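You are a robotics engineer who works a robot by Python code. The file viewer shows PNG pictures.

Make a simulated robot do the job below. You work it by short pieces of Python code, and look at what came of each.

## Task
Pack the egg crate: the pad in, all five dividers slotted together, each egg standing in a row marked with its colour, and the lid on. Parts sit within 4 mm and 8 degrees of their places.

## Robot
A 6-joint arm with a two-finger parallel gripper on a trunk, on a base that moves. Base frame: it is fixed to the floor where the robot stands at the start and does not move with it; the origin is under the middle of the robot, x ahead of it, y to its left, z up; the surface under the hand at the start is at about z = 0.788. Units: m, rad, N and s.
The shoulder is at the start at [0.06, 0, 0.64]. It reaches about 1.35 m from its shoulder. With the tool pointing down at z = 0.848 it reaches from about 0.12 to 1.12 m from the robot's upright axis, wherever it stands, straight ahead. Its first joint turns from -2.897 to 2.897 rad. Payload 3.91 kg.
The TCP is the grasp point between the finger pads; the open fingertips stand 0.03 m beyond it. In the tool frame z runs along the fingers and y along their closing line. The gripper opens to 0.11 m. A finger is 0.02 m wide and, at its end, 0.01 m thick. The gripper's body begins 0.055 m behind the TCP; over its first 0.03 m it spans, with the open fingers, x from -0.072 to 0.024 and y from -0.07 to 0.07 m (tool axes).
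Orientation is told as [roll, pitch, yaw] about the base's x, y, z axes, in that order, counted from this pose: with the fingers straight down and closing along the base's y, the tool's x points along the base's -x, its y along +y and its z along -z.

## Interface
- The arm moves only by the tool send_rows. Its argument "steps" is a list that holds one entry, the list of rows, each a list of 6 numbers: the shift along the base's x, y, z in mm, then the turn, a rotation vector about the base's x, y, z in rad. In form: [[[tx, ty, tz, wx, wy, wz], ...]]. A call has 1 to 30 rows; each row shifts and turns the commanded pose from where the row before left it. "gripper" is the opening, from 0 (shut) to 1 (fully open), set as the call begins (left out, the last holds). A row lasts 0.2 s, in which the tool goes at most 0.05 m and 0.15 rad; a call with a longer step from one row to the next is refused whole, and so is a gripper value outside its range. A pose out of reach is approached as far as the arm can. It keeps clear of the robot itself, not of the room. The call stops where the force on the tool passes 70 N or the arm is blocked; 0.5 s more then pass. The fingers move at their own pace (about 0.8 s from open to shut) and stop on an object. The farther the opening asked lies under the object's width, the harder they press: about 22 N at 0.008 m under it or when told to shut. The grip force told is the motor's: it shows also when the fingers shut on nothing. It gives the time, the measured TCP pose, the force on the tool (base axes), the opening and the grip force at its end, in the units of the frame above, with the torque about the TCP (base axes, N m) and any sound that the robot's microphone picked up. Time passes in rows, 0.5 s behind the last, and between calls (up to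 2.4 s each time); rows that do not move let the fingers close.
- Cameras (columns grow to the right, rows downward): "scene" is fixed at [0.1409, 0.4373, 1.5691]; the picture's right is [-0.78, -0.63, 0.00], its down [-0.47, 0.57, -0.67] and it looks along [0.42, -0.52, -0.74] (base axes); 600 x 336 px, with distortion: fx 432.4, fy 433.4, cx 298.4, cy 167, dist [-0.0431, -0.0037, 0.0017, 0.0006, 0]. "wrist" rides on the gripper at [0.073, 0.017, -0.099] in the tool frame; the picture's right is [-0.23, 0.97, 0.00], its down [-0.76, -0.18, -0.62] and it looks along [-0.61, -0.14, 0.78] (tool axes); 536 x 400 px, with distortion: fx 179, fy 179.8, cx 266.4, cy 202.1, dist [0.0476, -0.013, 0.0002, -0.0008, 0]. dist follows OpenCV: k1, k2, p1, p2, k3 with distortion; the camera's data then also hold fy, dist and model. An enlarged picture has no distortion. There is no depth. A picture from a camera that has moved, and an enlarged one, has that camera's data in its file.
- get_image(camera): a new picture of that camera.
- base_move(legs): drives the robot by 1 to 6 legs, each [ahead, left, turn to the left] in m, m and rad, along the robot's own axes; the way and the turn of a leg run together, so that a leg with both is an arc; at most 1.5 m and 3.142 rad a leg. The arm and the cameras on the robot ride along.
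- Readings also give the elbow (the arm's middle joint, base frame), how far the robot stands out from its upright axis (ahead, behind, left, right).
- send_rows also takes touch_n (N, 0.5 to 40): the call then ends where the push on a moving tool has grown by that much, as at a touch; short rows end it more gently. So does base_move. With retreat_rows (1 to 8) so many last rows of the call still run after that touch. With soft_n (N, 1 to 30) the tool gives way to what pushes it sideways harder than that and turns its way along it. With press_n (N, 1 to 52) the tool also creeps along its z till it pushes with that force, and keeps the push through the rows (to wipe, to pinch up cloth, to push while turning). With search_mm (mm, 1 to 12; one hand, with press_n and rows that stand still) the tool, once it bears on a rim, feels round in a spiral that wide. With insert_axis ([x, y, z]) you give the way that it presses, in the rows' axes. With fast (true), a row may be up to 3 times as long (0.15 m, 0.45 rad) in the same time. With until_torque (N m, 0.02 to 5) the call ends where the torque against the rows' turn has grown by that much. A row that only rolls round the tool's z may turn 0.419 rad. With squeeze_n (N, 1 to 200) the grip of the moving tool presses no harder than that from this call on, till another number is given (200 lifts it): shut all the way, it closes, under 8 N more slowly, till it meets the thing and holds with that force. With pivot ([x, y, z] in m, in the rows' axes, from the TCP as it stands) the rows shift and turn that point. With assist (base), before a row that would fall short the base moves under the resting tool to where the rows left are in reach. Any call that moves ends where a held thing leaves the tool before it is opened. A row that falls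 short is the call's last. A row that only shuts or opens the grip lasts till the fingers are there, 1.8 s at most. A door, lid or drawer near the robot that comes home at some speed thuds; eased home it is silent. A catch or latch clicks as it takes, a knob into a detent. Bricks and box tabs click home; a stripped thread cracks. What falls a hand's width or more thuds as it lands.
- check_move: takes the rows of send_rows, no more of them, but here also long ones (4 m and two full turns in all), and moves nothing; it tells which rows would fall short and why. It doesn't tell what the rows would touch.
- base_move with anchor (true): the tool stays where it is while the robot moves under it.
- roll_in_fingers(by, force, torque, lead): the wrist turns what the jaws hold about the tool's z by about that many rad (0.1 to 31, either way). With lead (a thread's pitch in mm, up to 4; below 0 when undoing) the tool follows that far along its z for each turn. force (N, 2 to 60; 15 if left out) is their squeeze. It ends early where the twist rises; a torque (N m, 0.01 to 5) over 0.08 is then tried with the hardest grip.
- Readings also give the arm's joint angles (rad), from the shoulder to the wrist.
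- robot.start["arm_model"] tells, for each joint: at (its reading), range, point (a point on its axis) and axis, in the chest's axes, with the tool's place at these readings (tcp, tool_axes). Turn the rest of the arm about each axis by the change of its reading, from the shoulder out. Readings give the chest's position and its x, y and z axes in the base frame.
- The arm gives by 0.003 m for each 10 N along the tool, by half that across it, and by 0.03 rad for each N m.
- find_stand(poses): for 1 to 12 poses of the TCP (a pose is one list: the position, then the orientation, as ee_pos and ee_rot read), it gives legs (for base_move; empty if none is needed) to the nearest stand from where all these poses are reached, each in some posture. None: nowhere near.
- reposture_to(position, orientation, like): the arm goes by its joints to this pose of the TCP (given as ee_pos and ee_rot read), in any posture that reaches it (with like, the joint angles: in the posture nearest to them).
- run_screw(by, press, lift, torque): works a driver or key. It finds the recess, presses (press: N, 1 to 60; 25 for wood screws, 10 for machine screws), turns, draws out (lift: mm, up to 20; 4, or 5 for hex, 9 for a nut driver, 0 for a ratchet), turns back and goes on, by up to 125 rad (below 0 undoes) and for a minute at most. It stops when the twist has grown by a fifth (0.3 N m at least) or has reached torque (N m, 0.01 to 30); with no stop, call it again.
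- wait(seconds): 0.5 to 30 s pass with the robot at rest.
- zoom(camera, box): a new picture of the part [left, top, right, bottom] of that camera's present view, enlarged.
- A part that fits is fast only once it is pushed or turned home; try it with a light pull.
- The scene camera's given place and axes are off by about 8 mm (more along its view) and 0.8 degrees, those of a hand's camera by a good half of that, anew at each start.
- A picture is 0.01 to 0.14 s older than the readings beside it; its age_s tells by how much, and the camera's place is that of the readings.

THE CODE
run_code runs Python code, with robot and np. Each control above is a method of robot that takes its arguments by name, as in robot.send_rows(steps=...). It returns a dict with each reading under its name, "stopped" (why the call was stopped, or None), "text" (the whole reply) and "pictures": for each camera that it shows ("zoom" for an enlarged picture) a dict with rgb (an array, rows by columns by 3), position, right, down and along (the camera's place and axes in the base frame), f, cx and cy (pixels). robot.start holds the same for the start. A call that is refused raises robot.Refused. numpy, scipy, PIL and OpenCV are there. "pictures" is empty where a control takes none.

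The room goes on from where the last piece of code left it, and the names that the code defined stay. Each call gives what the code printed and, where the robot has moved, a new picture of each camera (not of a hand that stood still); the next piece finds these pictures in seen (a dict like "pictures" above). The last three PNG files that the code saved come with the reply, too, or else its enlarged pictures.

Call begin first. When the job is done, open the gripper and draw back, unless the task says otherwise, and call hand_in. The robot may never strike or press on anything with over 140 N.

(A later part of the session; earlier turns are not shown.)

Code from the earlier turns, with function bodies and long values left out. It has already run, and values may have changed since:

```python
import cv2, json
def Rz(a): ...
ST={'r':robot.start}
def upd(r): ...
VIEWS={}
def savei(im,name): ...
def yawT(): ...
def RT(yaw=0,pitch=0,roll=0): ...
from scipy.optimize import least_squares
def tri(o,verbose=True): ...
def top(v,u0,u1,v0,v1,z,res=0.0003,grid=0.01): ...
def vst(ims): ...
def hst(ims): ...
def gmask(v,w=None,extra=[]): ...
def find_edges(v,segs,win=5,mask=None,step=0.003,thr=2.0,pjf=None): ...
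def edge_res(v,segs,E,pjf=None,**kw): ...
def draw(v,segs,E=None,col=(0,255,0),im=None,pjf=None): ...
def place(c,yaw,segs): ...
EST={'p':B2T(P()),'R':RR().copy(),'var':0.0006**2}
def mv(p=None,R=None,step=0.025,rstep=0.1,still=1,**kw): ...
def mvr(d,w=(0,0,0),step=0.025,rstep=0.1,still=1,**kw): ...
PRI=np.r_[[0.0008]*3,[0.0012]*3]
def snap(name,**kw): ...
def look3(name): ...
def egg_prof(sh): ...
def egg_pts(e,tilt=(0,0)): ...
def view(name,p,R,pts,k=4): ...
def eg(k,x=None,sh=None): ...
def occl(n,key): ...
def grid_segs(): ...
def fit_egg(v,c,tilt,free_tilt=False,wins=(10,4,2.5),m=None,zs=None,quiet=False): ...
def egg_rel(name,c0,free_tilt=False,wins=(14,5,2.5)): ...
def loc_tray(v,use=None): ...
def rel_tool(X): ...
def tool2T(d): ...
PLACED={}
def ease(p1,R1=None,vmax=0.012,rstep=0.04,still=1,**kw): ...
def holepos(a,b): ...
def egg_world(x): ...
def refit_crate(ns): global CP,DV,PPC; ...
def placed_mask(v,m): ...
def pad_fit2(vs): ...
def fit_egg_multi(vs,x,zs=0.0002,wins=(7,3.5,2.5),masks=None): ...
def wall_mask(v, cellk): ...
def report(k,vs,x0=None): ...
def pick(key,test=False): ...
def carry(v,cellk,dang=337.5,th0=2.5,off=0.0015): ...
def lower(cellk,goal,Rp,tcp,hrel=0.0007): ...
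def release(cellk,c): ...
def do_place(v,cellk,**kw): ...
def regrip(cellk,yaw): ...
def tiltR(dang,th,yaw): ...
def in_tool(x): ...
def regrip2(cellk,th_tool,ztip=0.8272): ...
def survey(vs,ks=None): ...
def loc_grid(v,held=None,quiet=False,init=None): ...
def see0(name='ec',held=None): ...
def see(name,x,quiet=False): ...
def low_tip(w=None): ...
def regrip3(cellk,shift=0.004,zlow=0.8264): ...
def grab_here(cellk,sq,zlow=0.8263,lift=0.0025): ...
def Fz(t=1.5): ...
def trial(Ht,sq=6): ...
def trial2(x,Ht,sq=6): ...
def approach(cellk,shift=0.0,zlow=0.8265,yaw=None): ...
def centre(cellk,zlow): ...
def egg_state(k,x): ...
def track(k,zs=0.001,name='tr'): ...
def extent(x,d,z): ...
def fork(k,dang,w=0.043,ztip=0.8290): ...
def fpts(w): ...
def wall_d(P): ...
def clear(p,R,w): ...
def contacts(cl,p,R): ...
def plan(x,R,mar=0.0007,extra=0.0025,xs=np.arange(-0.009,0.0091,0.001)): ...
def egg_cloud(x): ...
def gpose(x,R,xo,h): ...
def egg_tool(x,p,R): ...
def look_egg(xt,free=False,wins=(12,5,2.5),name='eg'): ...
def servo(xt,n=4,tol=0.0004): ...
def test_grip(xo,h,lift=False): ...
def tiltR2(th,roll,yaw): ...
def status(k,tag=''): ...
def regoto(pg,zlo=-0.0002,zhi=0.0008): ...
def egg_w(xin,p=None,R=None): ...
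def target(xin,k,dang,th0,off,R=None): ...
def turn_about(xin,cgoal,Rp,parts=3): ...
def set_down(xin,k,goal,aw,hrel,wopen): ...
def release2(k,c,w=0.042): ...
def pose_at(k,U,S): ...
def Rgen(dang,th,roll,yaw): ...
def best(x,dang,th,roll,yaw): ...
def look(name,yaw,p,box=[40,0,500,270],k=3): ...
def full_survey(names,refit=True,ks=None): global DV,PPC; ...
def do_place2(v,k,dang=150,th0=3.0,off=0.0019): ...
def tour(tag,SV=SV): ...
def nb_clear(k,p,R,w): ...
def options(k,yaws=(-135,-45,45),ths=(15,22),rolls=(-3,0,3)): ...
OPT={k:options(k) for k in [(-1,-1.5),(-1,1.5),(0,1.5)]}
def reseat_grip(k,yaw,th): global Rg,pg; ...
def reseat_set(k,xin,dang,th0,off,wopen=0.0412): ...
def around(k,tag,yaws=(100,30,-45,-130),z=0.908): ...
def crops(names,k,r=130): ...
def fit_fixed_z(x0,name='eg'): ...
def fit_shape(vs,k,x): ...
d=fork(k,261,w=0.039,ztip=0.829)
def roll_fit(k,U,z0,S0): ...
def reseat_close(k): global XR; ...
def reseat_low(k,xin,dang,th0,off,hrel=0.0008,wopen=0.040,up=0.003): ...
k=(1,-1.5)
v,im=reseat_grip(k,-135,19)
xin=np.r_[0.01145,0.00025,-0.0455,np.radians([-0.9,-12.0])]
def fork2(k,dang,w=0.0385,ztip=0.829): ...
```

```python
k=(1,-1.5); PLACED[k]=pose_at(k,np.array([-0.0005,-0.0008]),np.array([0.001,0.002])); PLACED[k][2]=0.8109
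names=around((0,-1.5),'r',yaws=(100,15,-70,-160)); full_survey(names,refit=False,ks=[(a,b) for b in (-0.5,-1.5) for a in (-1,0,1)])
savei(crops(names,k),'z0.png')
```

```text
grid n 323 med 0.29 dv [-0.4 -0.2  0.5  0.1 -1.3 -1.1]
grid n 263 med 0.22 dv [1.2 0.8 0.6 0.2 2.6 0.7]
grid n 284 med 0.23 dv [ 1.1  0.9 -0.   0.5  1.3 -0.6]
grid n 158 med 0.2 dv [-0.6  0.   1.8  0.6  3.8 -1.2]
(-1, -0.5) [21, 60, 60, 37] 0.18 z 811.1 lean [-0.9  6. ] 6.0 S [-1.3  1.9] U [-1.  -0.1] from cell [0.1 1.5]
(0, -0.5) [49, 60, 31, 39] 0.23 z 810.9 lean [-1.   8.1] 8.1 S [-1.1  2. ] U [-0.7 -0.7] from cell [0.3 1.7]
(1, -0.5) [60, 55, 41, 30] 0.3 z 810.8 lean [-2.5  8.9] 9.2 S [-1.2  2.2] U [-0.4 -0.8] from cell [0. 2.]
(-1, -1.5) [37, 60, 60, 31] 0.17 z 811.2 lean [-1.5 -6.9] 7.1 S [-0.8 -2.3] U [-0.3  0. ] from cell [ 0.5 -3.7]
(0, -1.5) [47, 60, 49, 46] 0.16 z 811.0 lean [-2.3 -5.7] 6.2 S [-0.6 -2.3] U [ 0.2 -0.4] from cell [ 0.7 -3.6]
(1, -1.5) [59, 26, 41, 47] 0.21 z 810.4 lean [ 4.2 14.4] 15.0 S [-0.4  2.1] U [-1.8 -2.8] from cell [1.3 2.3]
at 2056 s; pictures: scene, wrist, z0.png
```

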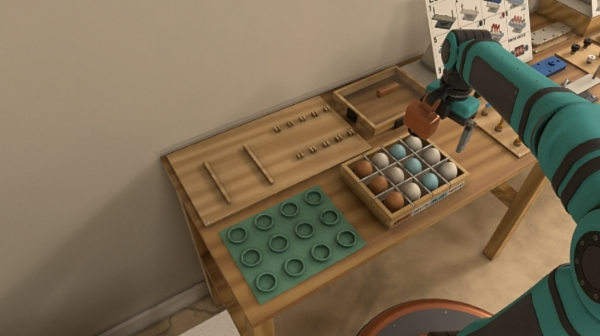

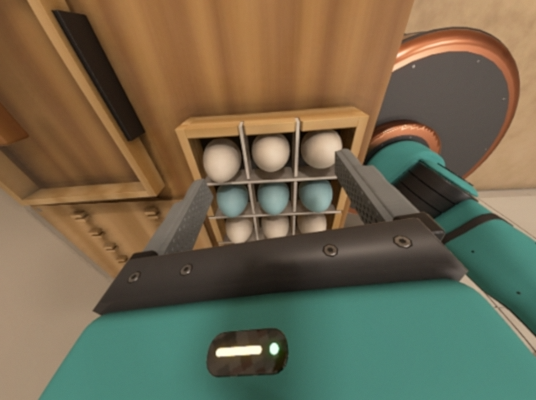

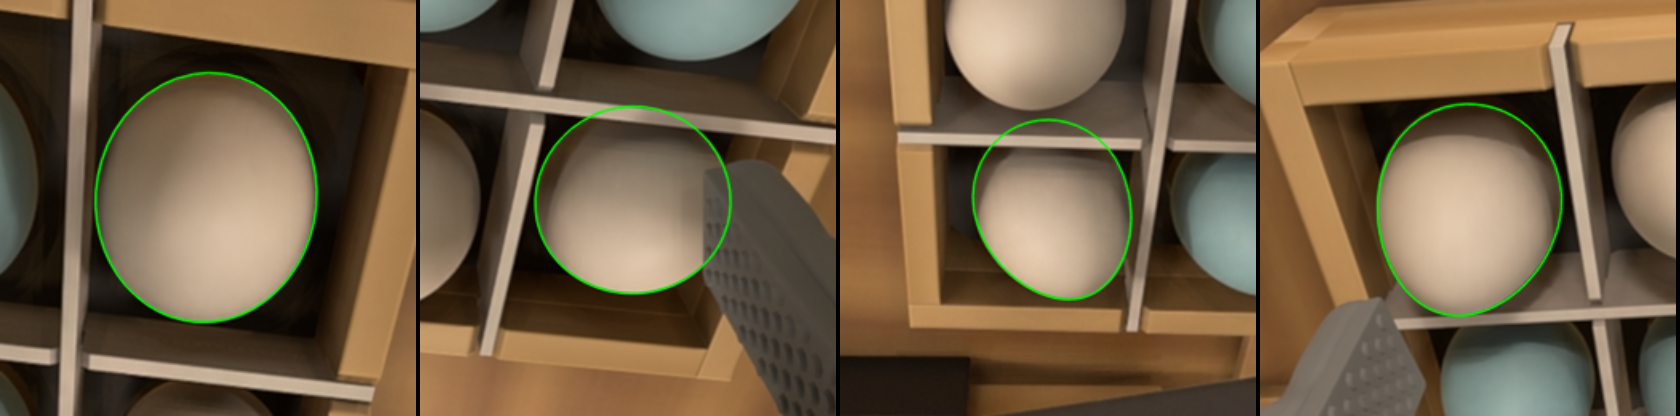

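```python
k=(1,-1.5); OPT[k]=options(k,yaws=(45,),ths=(22,26),rolls=(-2,0,2,4))
v,im=reseat_grip(k,45,26); savei(im,'z0.png')
```

```text
(1, -1.5) yaw 45 th 22 roll 2 [18.2 23.2] xo 12 h 13.8 w 37.6 nb 10.5
(1, -1.5) yaw 45 th 26 roll -2 [15.2 22.7] xo 13 h 10.6 w 39.2 nb 10.7
trim [-0.6 -3.1  2.5]
egg n 50 med 0.17 c [ 27.7  -1.6 -64.8] tilt [ -9.  -12.8]
 p-pg [-0.1 -0.4 26.9] clear 22.8 pred [ 27.6  -1.5 -65. ] w 0.0407 sc 210 rerr [-3. -0.  2.]
egg n 44 med 0.23 c [ 20.1  -0.8 -47.7] tilt [ -9.1 -12.8]
 p-pg [-0.5 -1.   7.8] clear 5.8 pred [ 19.8  -0.8 -47.5] w 0.0407 sc 174 rerr [-3.  0.  2.]
egg n 41 med 0.27 c [ 15.3  -0.9 -41.2] tilt [ -9.  -12.8]
 p-pg [ 0.3  0.2 -0.1] clear 0.7 pred [ 15.   -0.8 -41. ] w 0.0407 sc 157 rerr [-4. -0.  1.]
free [ 0.05  0.07 -0.04]
egg n 43 med 0.15 c [ 15.6  -1.  -42. ] tilt [ -9.8 -10.9]
  model [ 15.   -0.8 -41. ] [ -9.  -12.8]
 rollfit n 40 med 0.2 S [-0.3  2.2] in tool [ 15.1  -0.8 -41. ] [ -9.1 -12.5]
closed 0.0362 [-0.03 -0.16  1.45] 5.6
 rollfit n 34 med 0.3 S [-0.8  2.5] in tool [ 15.    0.1 -40.7] [-10.8 -12.6]
egg n 34 med 0.09 c [ 15.9  -0.  -42.4] tilt [ -8.  -10.9]
egg n 34 med 0.2 c [ 15.3   0.1 -41. ] tilt [-10.8 -12.6]
0.0355 [-0.28  0.05  1.1 ]
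0.0343 [-0.06 -0.13 -0.51]
egg n 28 med 0.32 c [ 15.    0.7 -40.8] tilt [-10.8 -12.6]
egg n 34 med 0.11 c [ 16.2   0.4 -43.4] tilt [ -2.9 -11.5]
egg [ 492.6 -190.   809.2] [10.4 10.9]
at 2083 s; pictures: scene, wrist, z0.png
```

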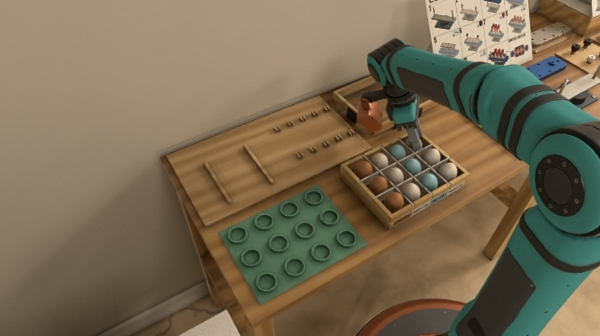

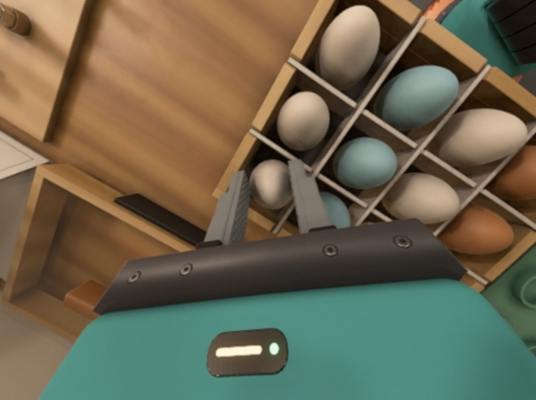

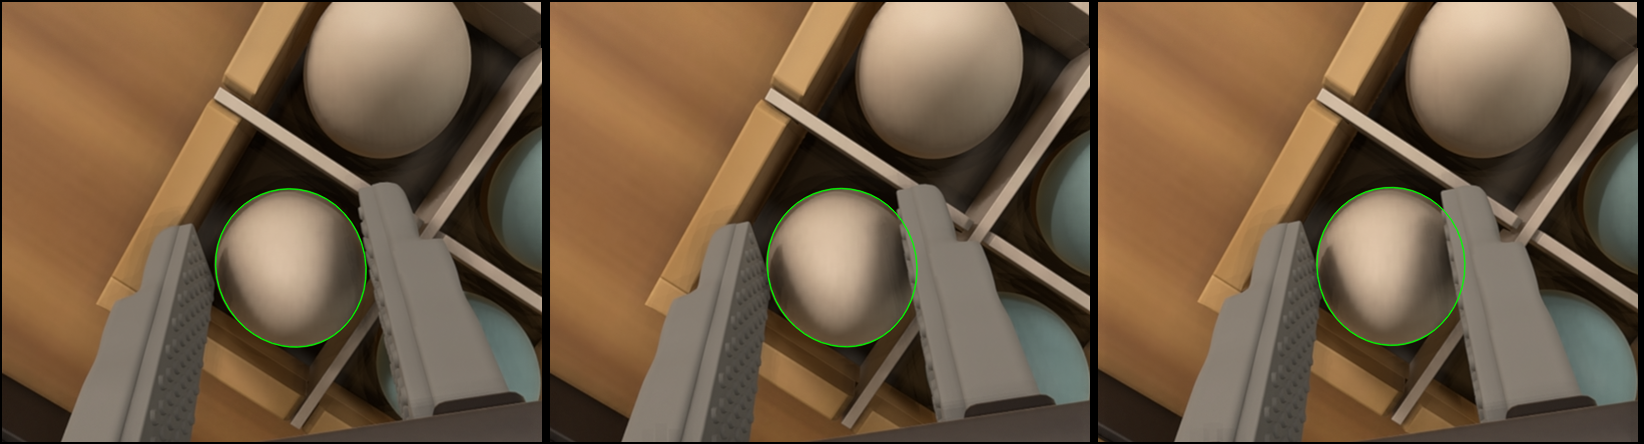

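```python
xa=v['x'].copy()
mvr([0.0002,-0.0006,0.002],step=0.0005,still=1); print(ST['r']['grip_width'],Fz(1.5))
v=look_egg(xa,True,wins=(6,3)); g=see0(held=v['x'][:3]); c,a=egg_w(v['x']); print('egg',(c*1000).round(1),np.degrees(a[:2]).round(1)); savei(v['im'],'z0.png')
```

```text
0.0344 [ 0.03  0.1  -0.49]
egg n 34 med 0.12 c [ 16.1   0.4 -43.1] tilt [ -3.  -11.8]
egg [ 492.7 -190.8  812.4] [ 9.4 10.5]
at 2086 s; pictures: scene, wrist, z0.png
```

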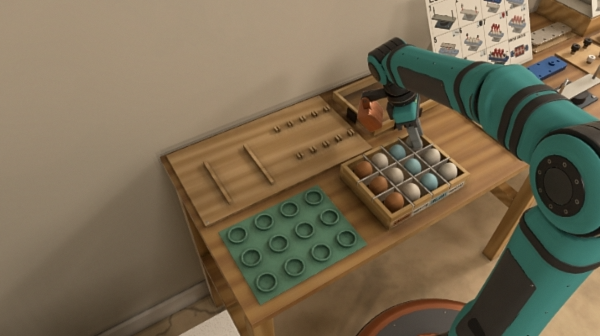

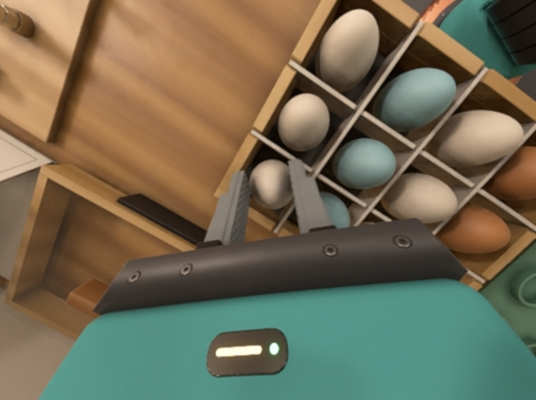

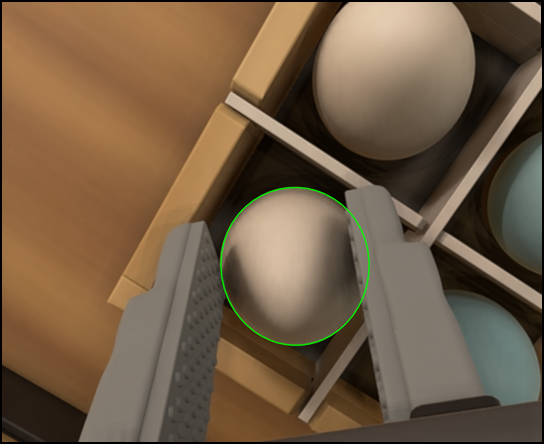

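```python
xin=np.r_[0.01575,0.0005,-0.0426,np.radians([-2.7,-12.7])]
savei(reseat_low(k,xin,95,3.5,0.0017,hrel=0.0006,wopen=0.039,up=0.003),'z1.png')
PLACED[k]=pose_at(k,np.array([0,0.0005]),np.array([-0.0003,0.0023])); PLACED[k][2]=0.8109
names=around(k,'r',yaws=(95,0,-100)); full_survey(names,refit=False,ks=[(1,-1.5),(0,-1.5),(1,-0.5),(0,-0.5)])
savei(crops(names,k),'z0.png')
```

```text
now [ 492.7 -190.8  813. ] [9.1 9.6]
hrel 0.0008 nb 0.005705448684670349
  turn 1 [-0.4  0.4  0.5] [4.3 6.5] 0.0336
  turn 2 [ 0.1 -0.6 -0.3] [-0.3  3.4] 0.0336
egg n 29 med 0.08 c [ 16.    0.8 -43.2] tilt [ -0.8 -12.4]
  err [-0.   0.8  2.2] lean [-0.4  3.4] clear 1.9
  err [1.  0.4 1.7] lean [-0.4  3.4] clear 1.6
  err [0.3 0.9 1.3] lean [-0.4  3.4] clear 1.2
  err [-0.2 -0.1  0.8] lean [-0.4  3.5] clear 0.6
[ 0.11  0.06 -0.38] 0.0336
grid n 181 med 0.26 dv [-0.4 -0.3 -0.8  5.1 -0.2 -1.2]
(1, -1.5) n [44] med 0.13 off [0.3 3. ] lean(u,v) [2.9 5.2] |lean| 6.0 z 811.3
S [0.1 2.7] U [-0.9  0.9]
grid n 129 med 0.2 dv [-0.3  1.9 -0.5  0.5  2.7 -0.7]
grid n 253 med 0.3 dv [-0.9 -1.6 -0.7  7.8  0.1  0.7]
grid n 257 med 0.42 dv [ 0.2 -1.6 -0.4  6.   2.4 -1.9]
(1, -1.5) [53, 53, 49] 0.19 z 810.9 lean [3.7 6.3] 7.3 S [0.2 2.5] U [-1.1  0.4] from cell [1.8 2.1]
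(0, -1.5) [34, 60, 42] 0.28 z 811.1 lean [-5.2 -3.4] 6.2 S [-0.7 -2. ] U [ 1.1 -0.8] from cell [ 0.4 -3.1]
(1, -0.5) [41, 36, 60] 0.34 z 810.6 lean [-2.2  8.7] 8.9 S [-1.   2.6] U [-0.2 -0.4] from cell [0.3 2.3]
(0, -0.5) [34, 60, 49] 0.32 z 810.8 lean [-0.6  9.3] 9.3 S [-0.4  2.5] U [-0.2 -0.7] from cell [1.  2.3]
at 2113 s; pictures: scene, wrist, z1.png, z0.png
```

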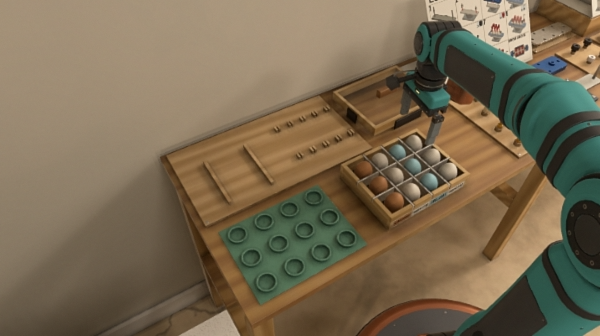

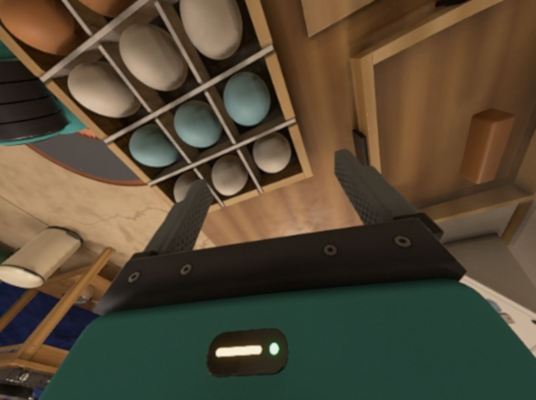

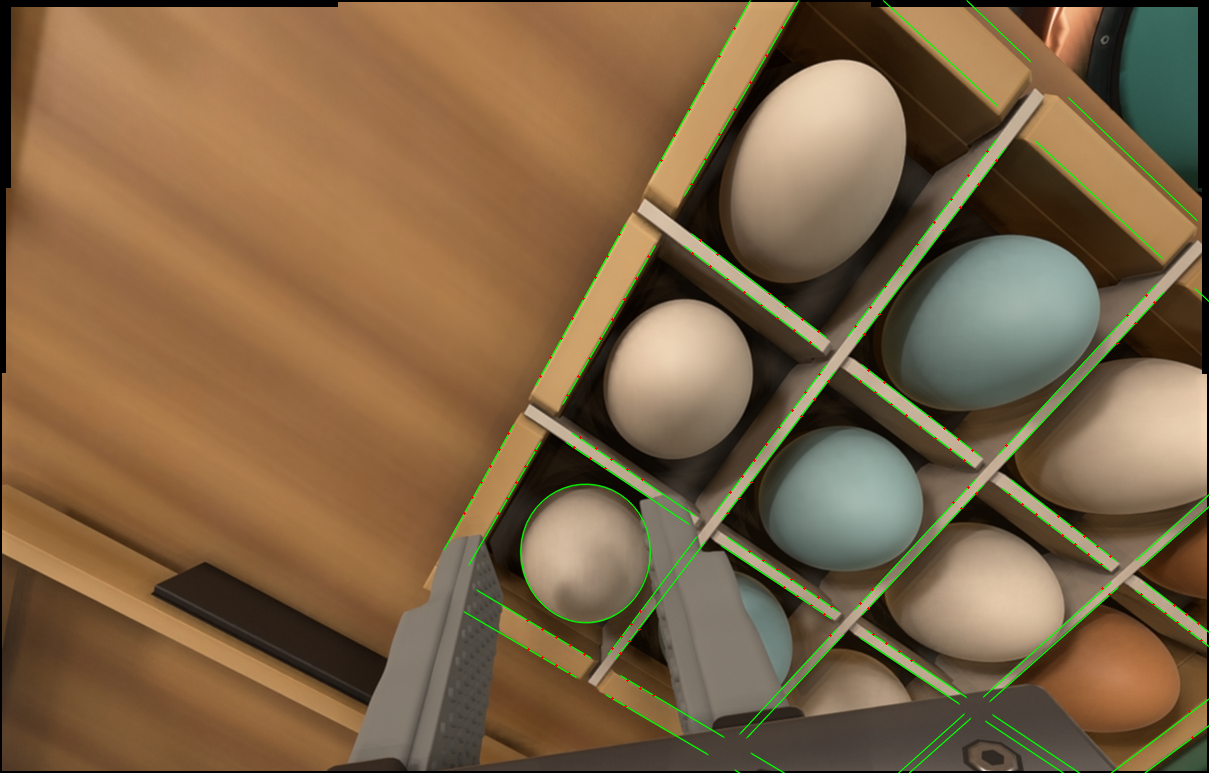

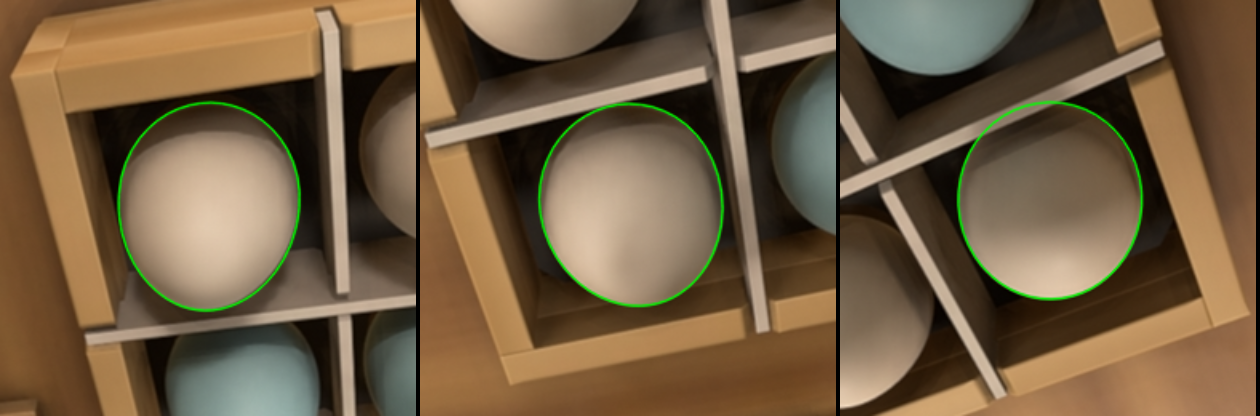

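```python
mv([0.60,-0.26,0.96],RT(-45),gripper=1.0,still=2); upd(robot.wait(seconds=0.7))
v=snap('L0',box=[0,0,536,400],k=2.4); savei(v['rgb'],'z0.png')
z=robot.zoom(camera='scene',box=[320,20,520,160]); savei(z['pictures']['zoom']['rgb'],'z1.png')
```

```text
at 2117 s; pictures: scene, wrist, z0.png, z1.png
```

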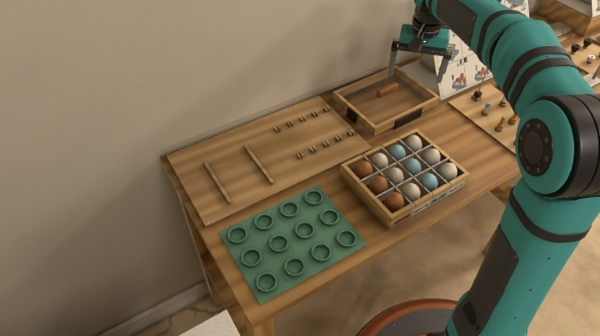

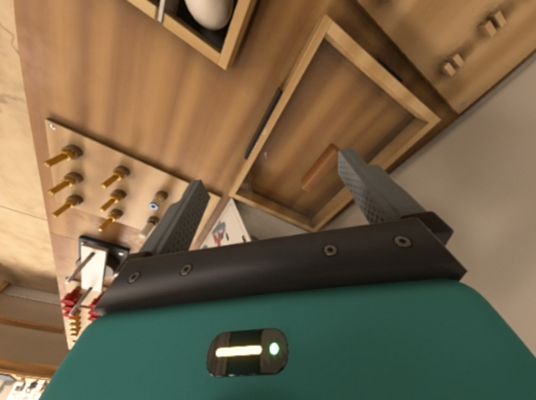

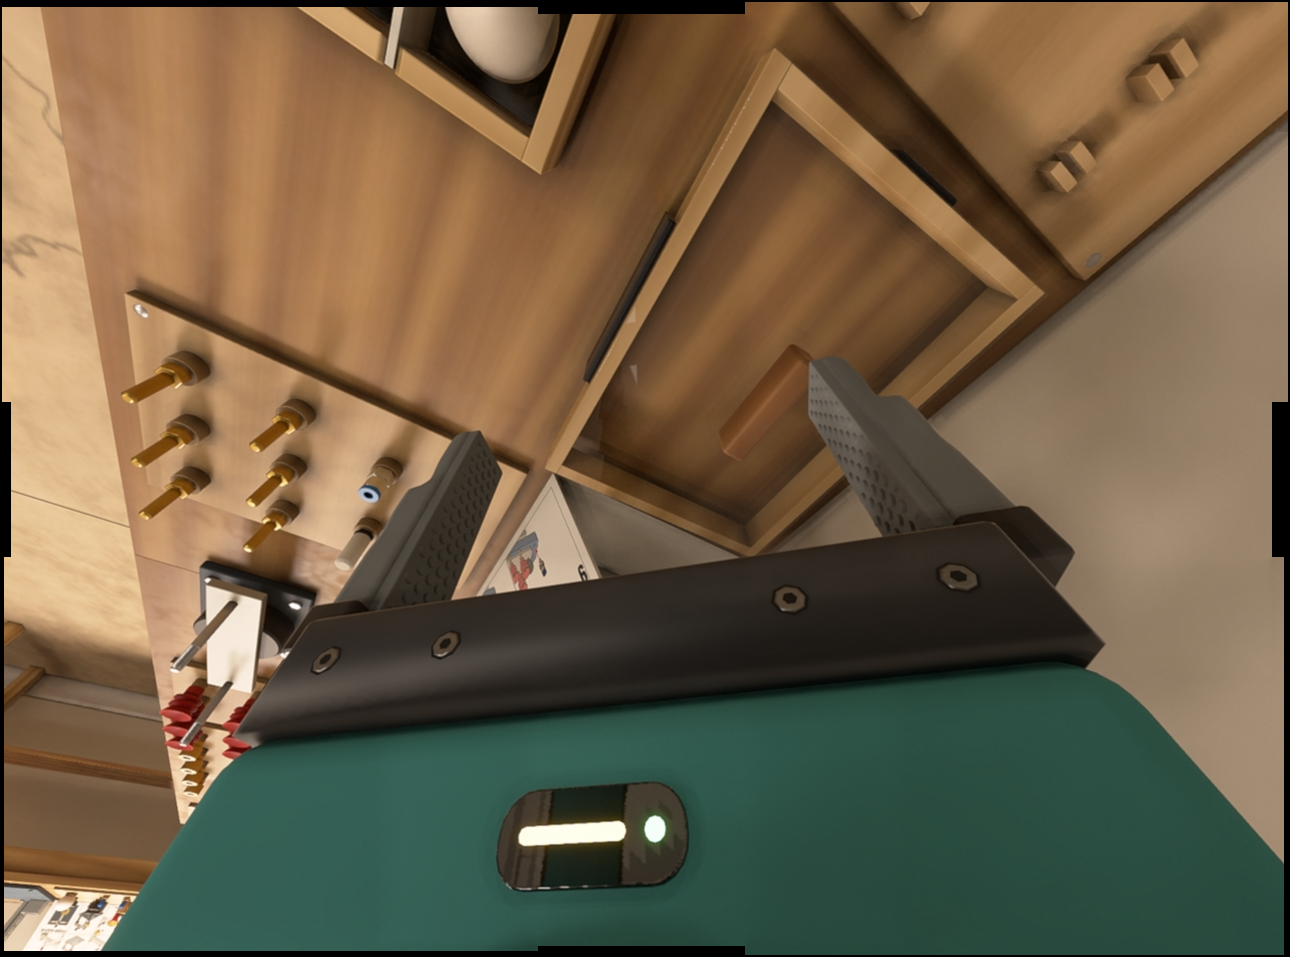

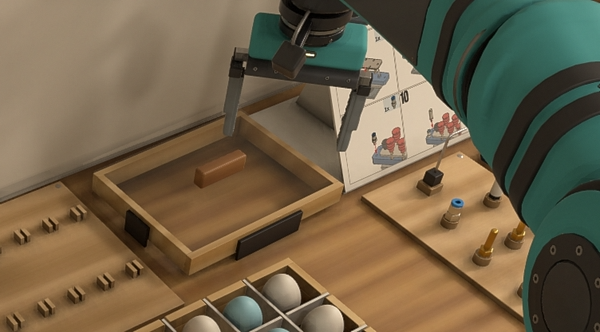

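```python
def lookw(name,yaw,p,box=[20,0,516,290],k=3):
    mv(p,RT(yaw),still=3,gripper=1.0); upd(robot.wait(seconds=0.5)); return snap(name,box=box,k=k)
lookw('L1',-70,[0.665,-0.235,0.95]); 
mv([0.62,-0.24,0.95],RT(-20)); lookw('L2',20,[0.635,-0.25,0.93]); mv([0.63,-0.23,0.95],RT(90)); lookw('L3',90,[0.675,-0.225,0.95])
savei(VIEWS['L1']['rgb'],'z0.png'); savei(VIEWS['L2']['rgb'],'z1.png'); savei(VIEWS['L3']['rgb'],'z2.png')
```

```text
at 2129 s; pictures: scene, wrist, z0.png, z1.png, z2.png
```

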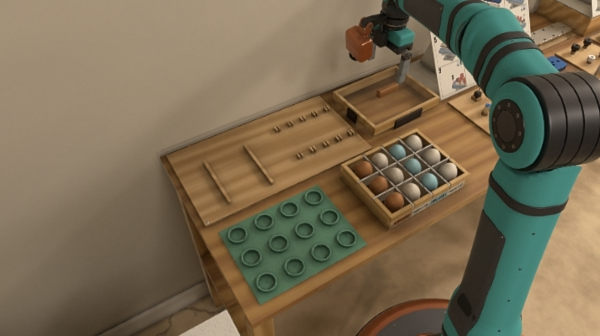

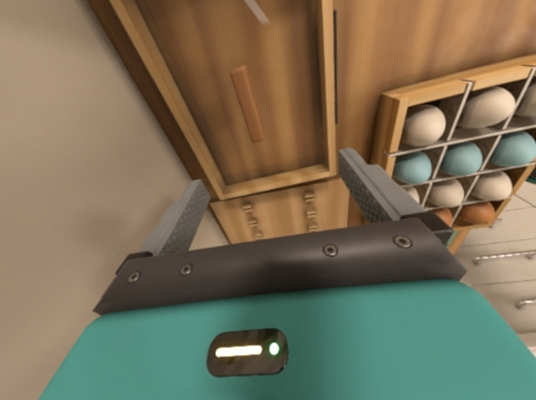

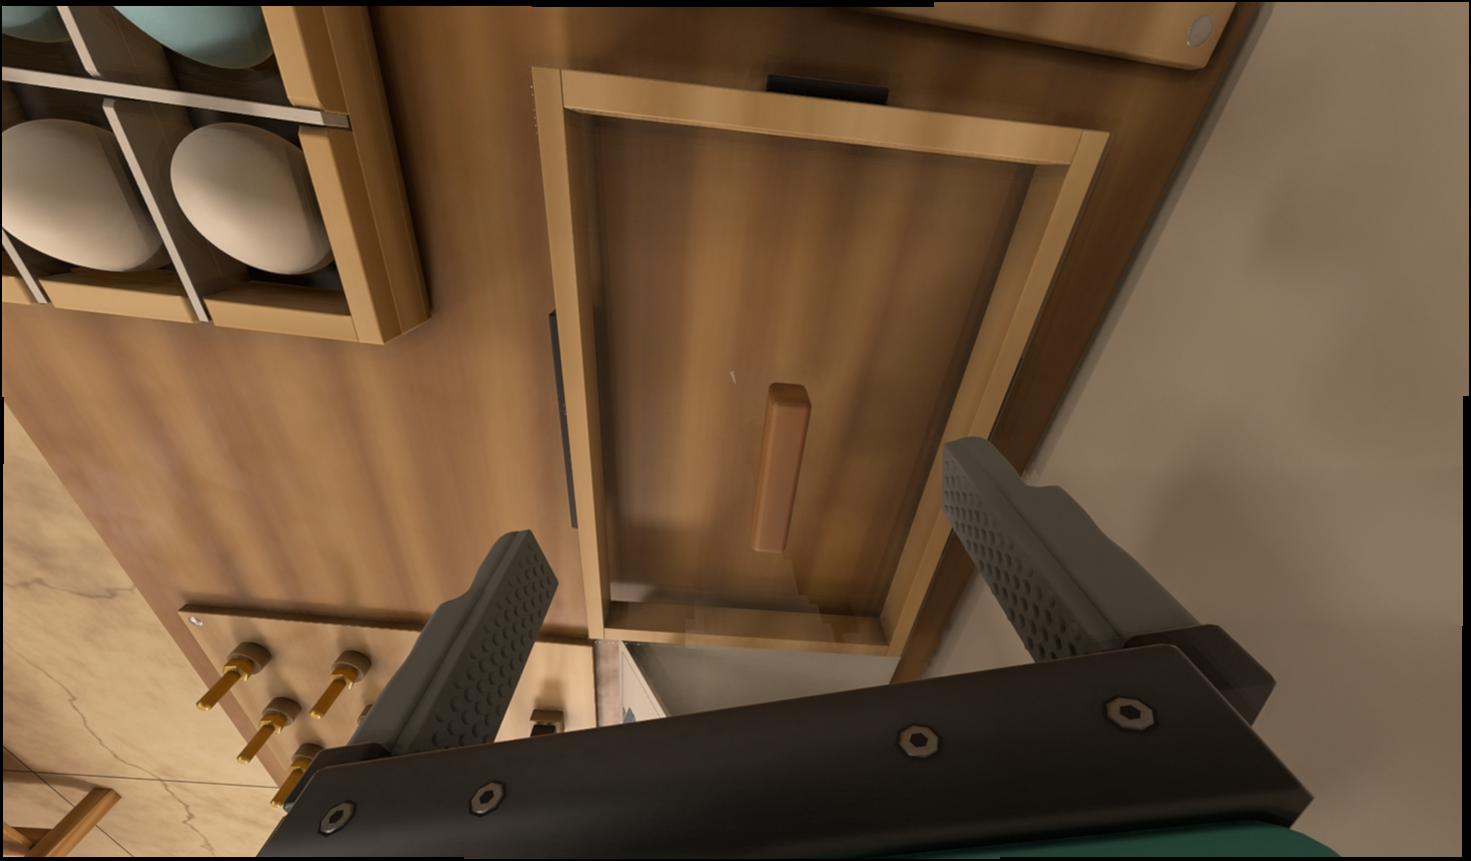

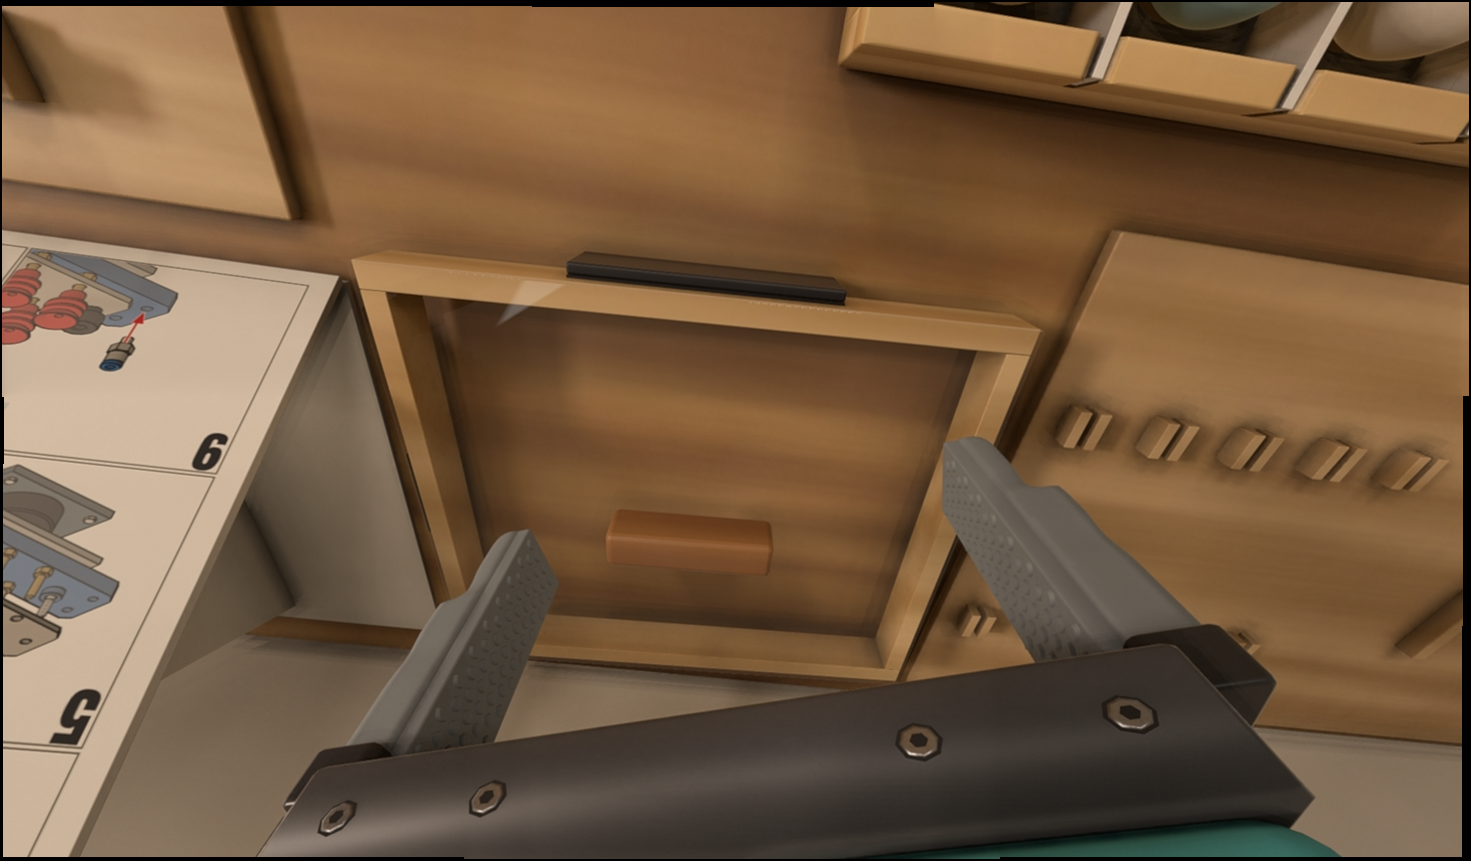

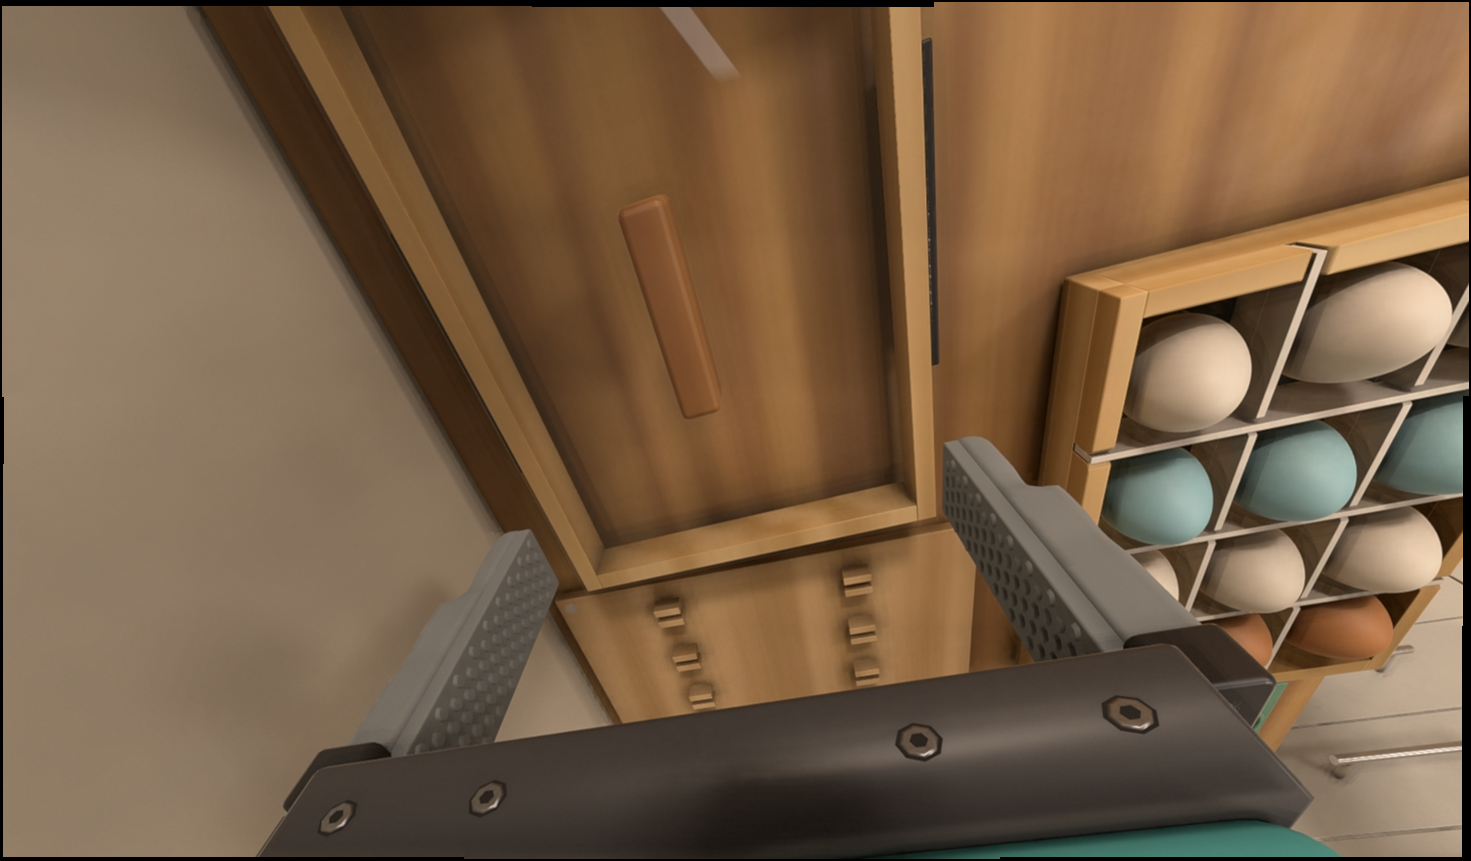

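```python
for nm,o in dict(NL={'L1':(532,68),'L2':(1043,330),'L3':(935,519)},FL={'L1':(1110,132),'L2':(897,680),'L3':(587,590)},NR={'L1':(590,638),'L2':(353,260)},
   hNL={'L1':(769,403),'L2':(773,541),'L3':(718,411)},hFL={'L1':(810,406),'L2':(770,574),'L3':(686,418)},hNR={'L1':(754,549),'L2':(606,531),'L3':(660,204)},hFR={'L1':(783,551),'L2':(609,561),'L3':(620,213)},
   sheet={'L1':(620,642),'L2':(340,277)},tabL={'L2':(845,302),'L3':(931,364)},tabR={'L2':(567,274),'L3':(922,40)}).items():
    X,e=tri(o); print(nm,(X*1000).round(1),(e*1000).round(1))
def lid_segs(lp,inner=True):
    hu,hv,w=lp[4:7]; S=[]
    for o in ([0,-w] if inner else [0]):
        for s in (-1,1):
            for a,b in ((-0.105,-0.05),(-0.05,0.05),(0.05,0.105)):
                if o==0 and a==-0.05: continue
                S.append([[s*(hu+o),a,0],[s*(hu+o),b,0]])
            for a,b in ((-0.078,-0.026),(-0.026,0.026),(0.026,0.078)):
                if o==0 and a==-0.026: continue
                S.append([[a,s*(hv+o),0],[b,s*(hv+o),0]])
    return place(lp[:3],lp[3],S)
savei(hst([top('L1',0.57,0.80,-0.41,-0.12,0.815,res=0.0004),top('L2',0.57,0.80,-0.41,-0.12,0.815,res=0.0004)]),'z0.png')
```

```text
NL [ 592.2 -144.9  817.1] [0.9 1.2 1.5]
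FL [ 777.9 -137.8  814. ] [0.8 0.8 0.2]
NR [ 599.9 -386.6  814.9] [1.1 1.1]
hNL [ 679.1 -228.8  840.4] [1.6 2.4 2.7]
hFL [ 693.6 -228.1  841.8] [1.5 1.4 0.5]
hNR [ 682.6 -296.   840.3] [1.4 2.3 2.4]
hFR [ 696.  -295.6  840.9] [1.  1.2 1.2]
sheet [ 612.6 -409.6  790.2] [3.1 3.1]
tabL [ 592.5 -215.1  807.3] [0.3 0.3]
tabR [ 595.7 -314.5  808.9] [0.6 0.6]
at 2129 s; pictures: z0.png
```

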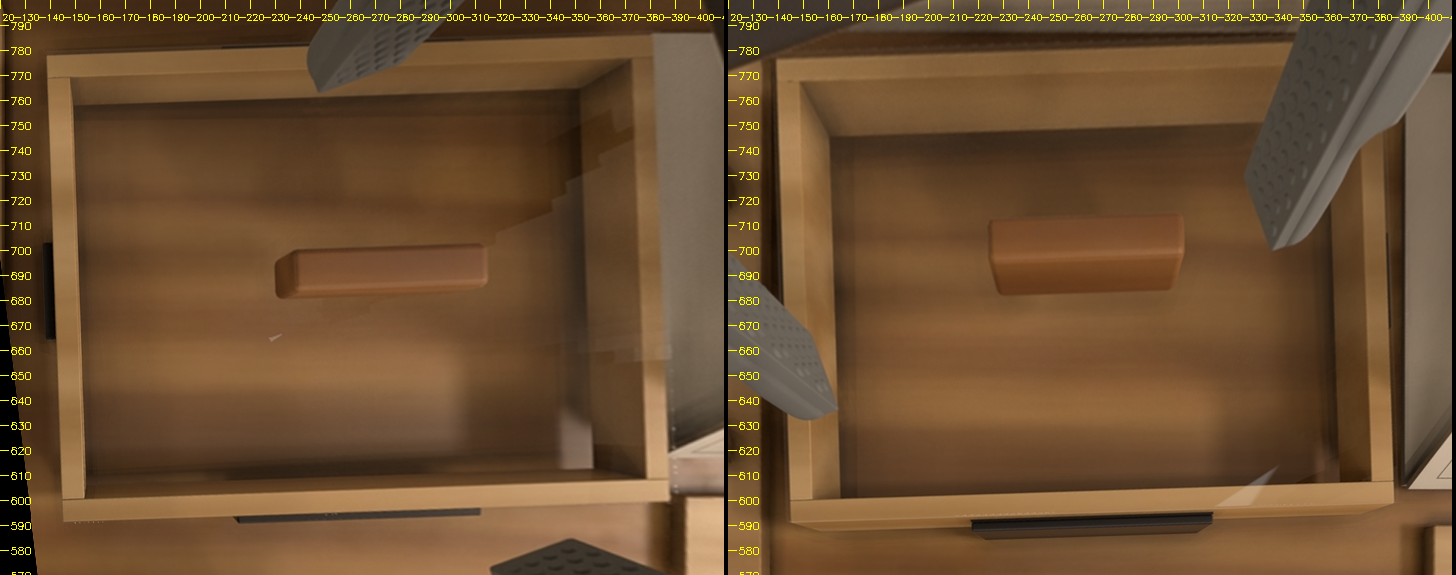

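```python
LP=np.array([0.6887,-0.2622,0.8155,0.032,0.0927,0.1207,0.009]); LV=[VIEWS[n] for n in ('L0','L1','L2','L3')]
x=np.r_[LP,np.zeros(6*len(LV))]
for win in (7,4,2.5):
    for i,v in enumerate(LV): v['dv']=x[7+6*i:13+6*i]
    Es=[find_edges(v,lid_segs(x[:7]),win=win,mask=gmask(v)) for v in LV]
    f=lambda x: np.concatenate([edge_res(v,lid_segs(x[:7]),E,dv=x[7+6*i:13+6*i]) for i,(v,E) in enumerate(zip(LV,Es))]+[x[7:]/np.tile(PRI,len(LV))])
    s=least_squares(f,x,x_scale=0.001,loss='cauchy'); x=s.x
LP=x[:7].copy(); print((LP*1000).round(1),[len(E) for E in Es],np.median(np.abs(s.fun)).round(2)); print((x[7:].reshape(-1,6)*1000).round(1))
for i,v in enumerate(LV): v['dv']=x[7+6*i:13+6*i]
def lidpt(X): return (np.array(X)-LP[:3]*[1,1,0])@Rz(LP[3])
for nm,o in dict(hNL={'L1':(769,403),'L2':(773,541),'L3':(718,411)},hFL={'L1':(810,406),'L2':(770,574),'L3':(686,418)},hNR={'L1':(754,549),'L2':(606,531),'L3':(660,204)},hFR={'L1':(783,551),'L2':(609,561),'L3':(620,213)}).items():
    X,e=tri(o); print(nm,(lidpt(X)*1000).round(1),(e*1000).round(1))
c=lambda n,x0,y0,w,h,k=4: cv2.resize(np.clip((VIEWS[n]['rgb'][y0:y0+h,x0:x0+w]/255.)**0.6*255,0,255).astype(np.uint8),None,fx=k,fy=k,interpolation=cv2.INTER_CUBIC)
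savei(vst([hst([c('L2',530,225,130,90),c('L2',780,250,130,90),c('L1',740,50,130,90)]),hst([c('L3',870,10,130,90),c('L3',870,310,130,90),c('L1',500,285,130,90)])]),'z0.png')
savei(draw(VIEWS['L1'],lid_segs(LP),Es[1]),'z1.png')
```

```text
[ 687.9 -262.1  817.3   33.7   92.1  119.8    8.9] [312, 326, 264, 252] 0.15
[[-0.1 -0.2 -0.3 -0.5 -0.1  0.6]
 [ 0.   1.3 -1.  -3.3  1.1 -1. ]
 [ 0.8  0.1  0.3 -0.4 -2.4  1.1]
 [-0.5 -0.4  0.9  0.3  1.3 -0.5]]
hNL [ -7.8  33.9 841.2] [1.1 1.4 1.9]
hFL [  6.7  34.1 842.6] [0.7 0.8 0.4]
hNR [ -6.6 -33.4 841. ] [0.5 1.3 1.3]
hFR [  6.9 -33.4 841.6] [0.2 0.2 0.2]
at 2129 s; pictures: z0.png, z1.png
```

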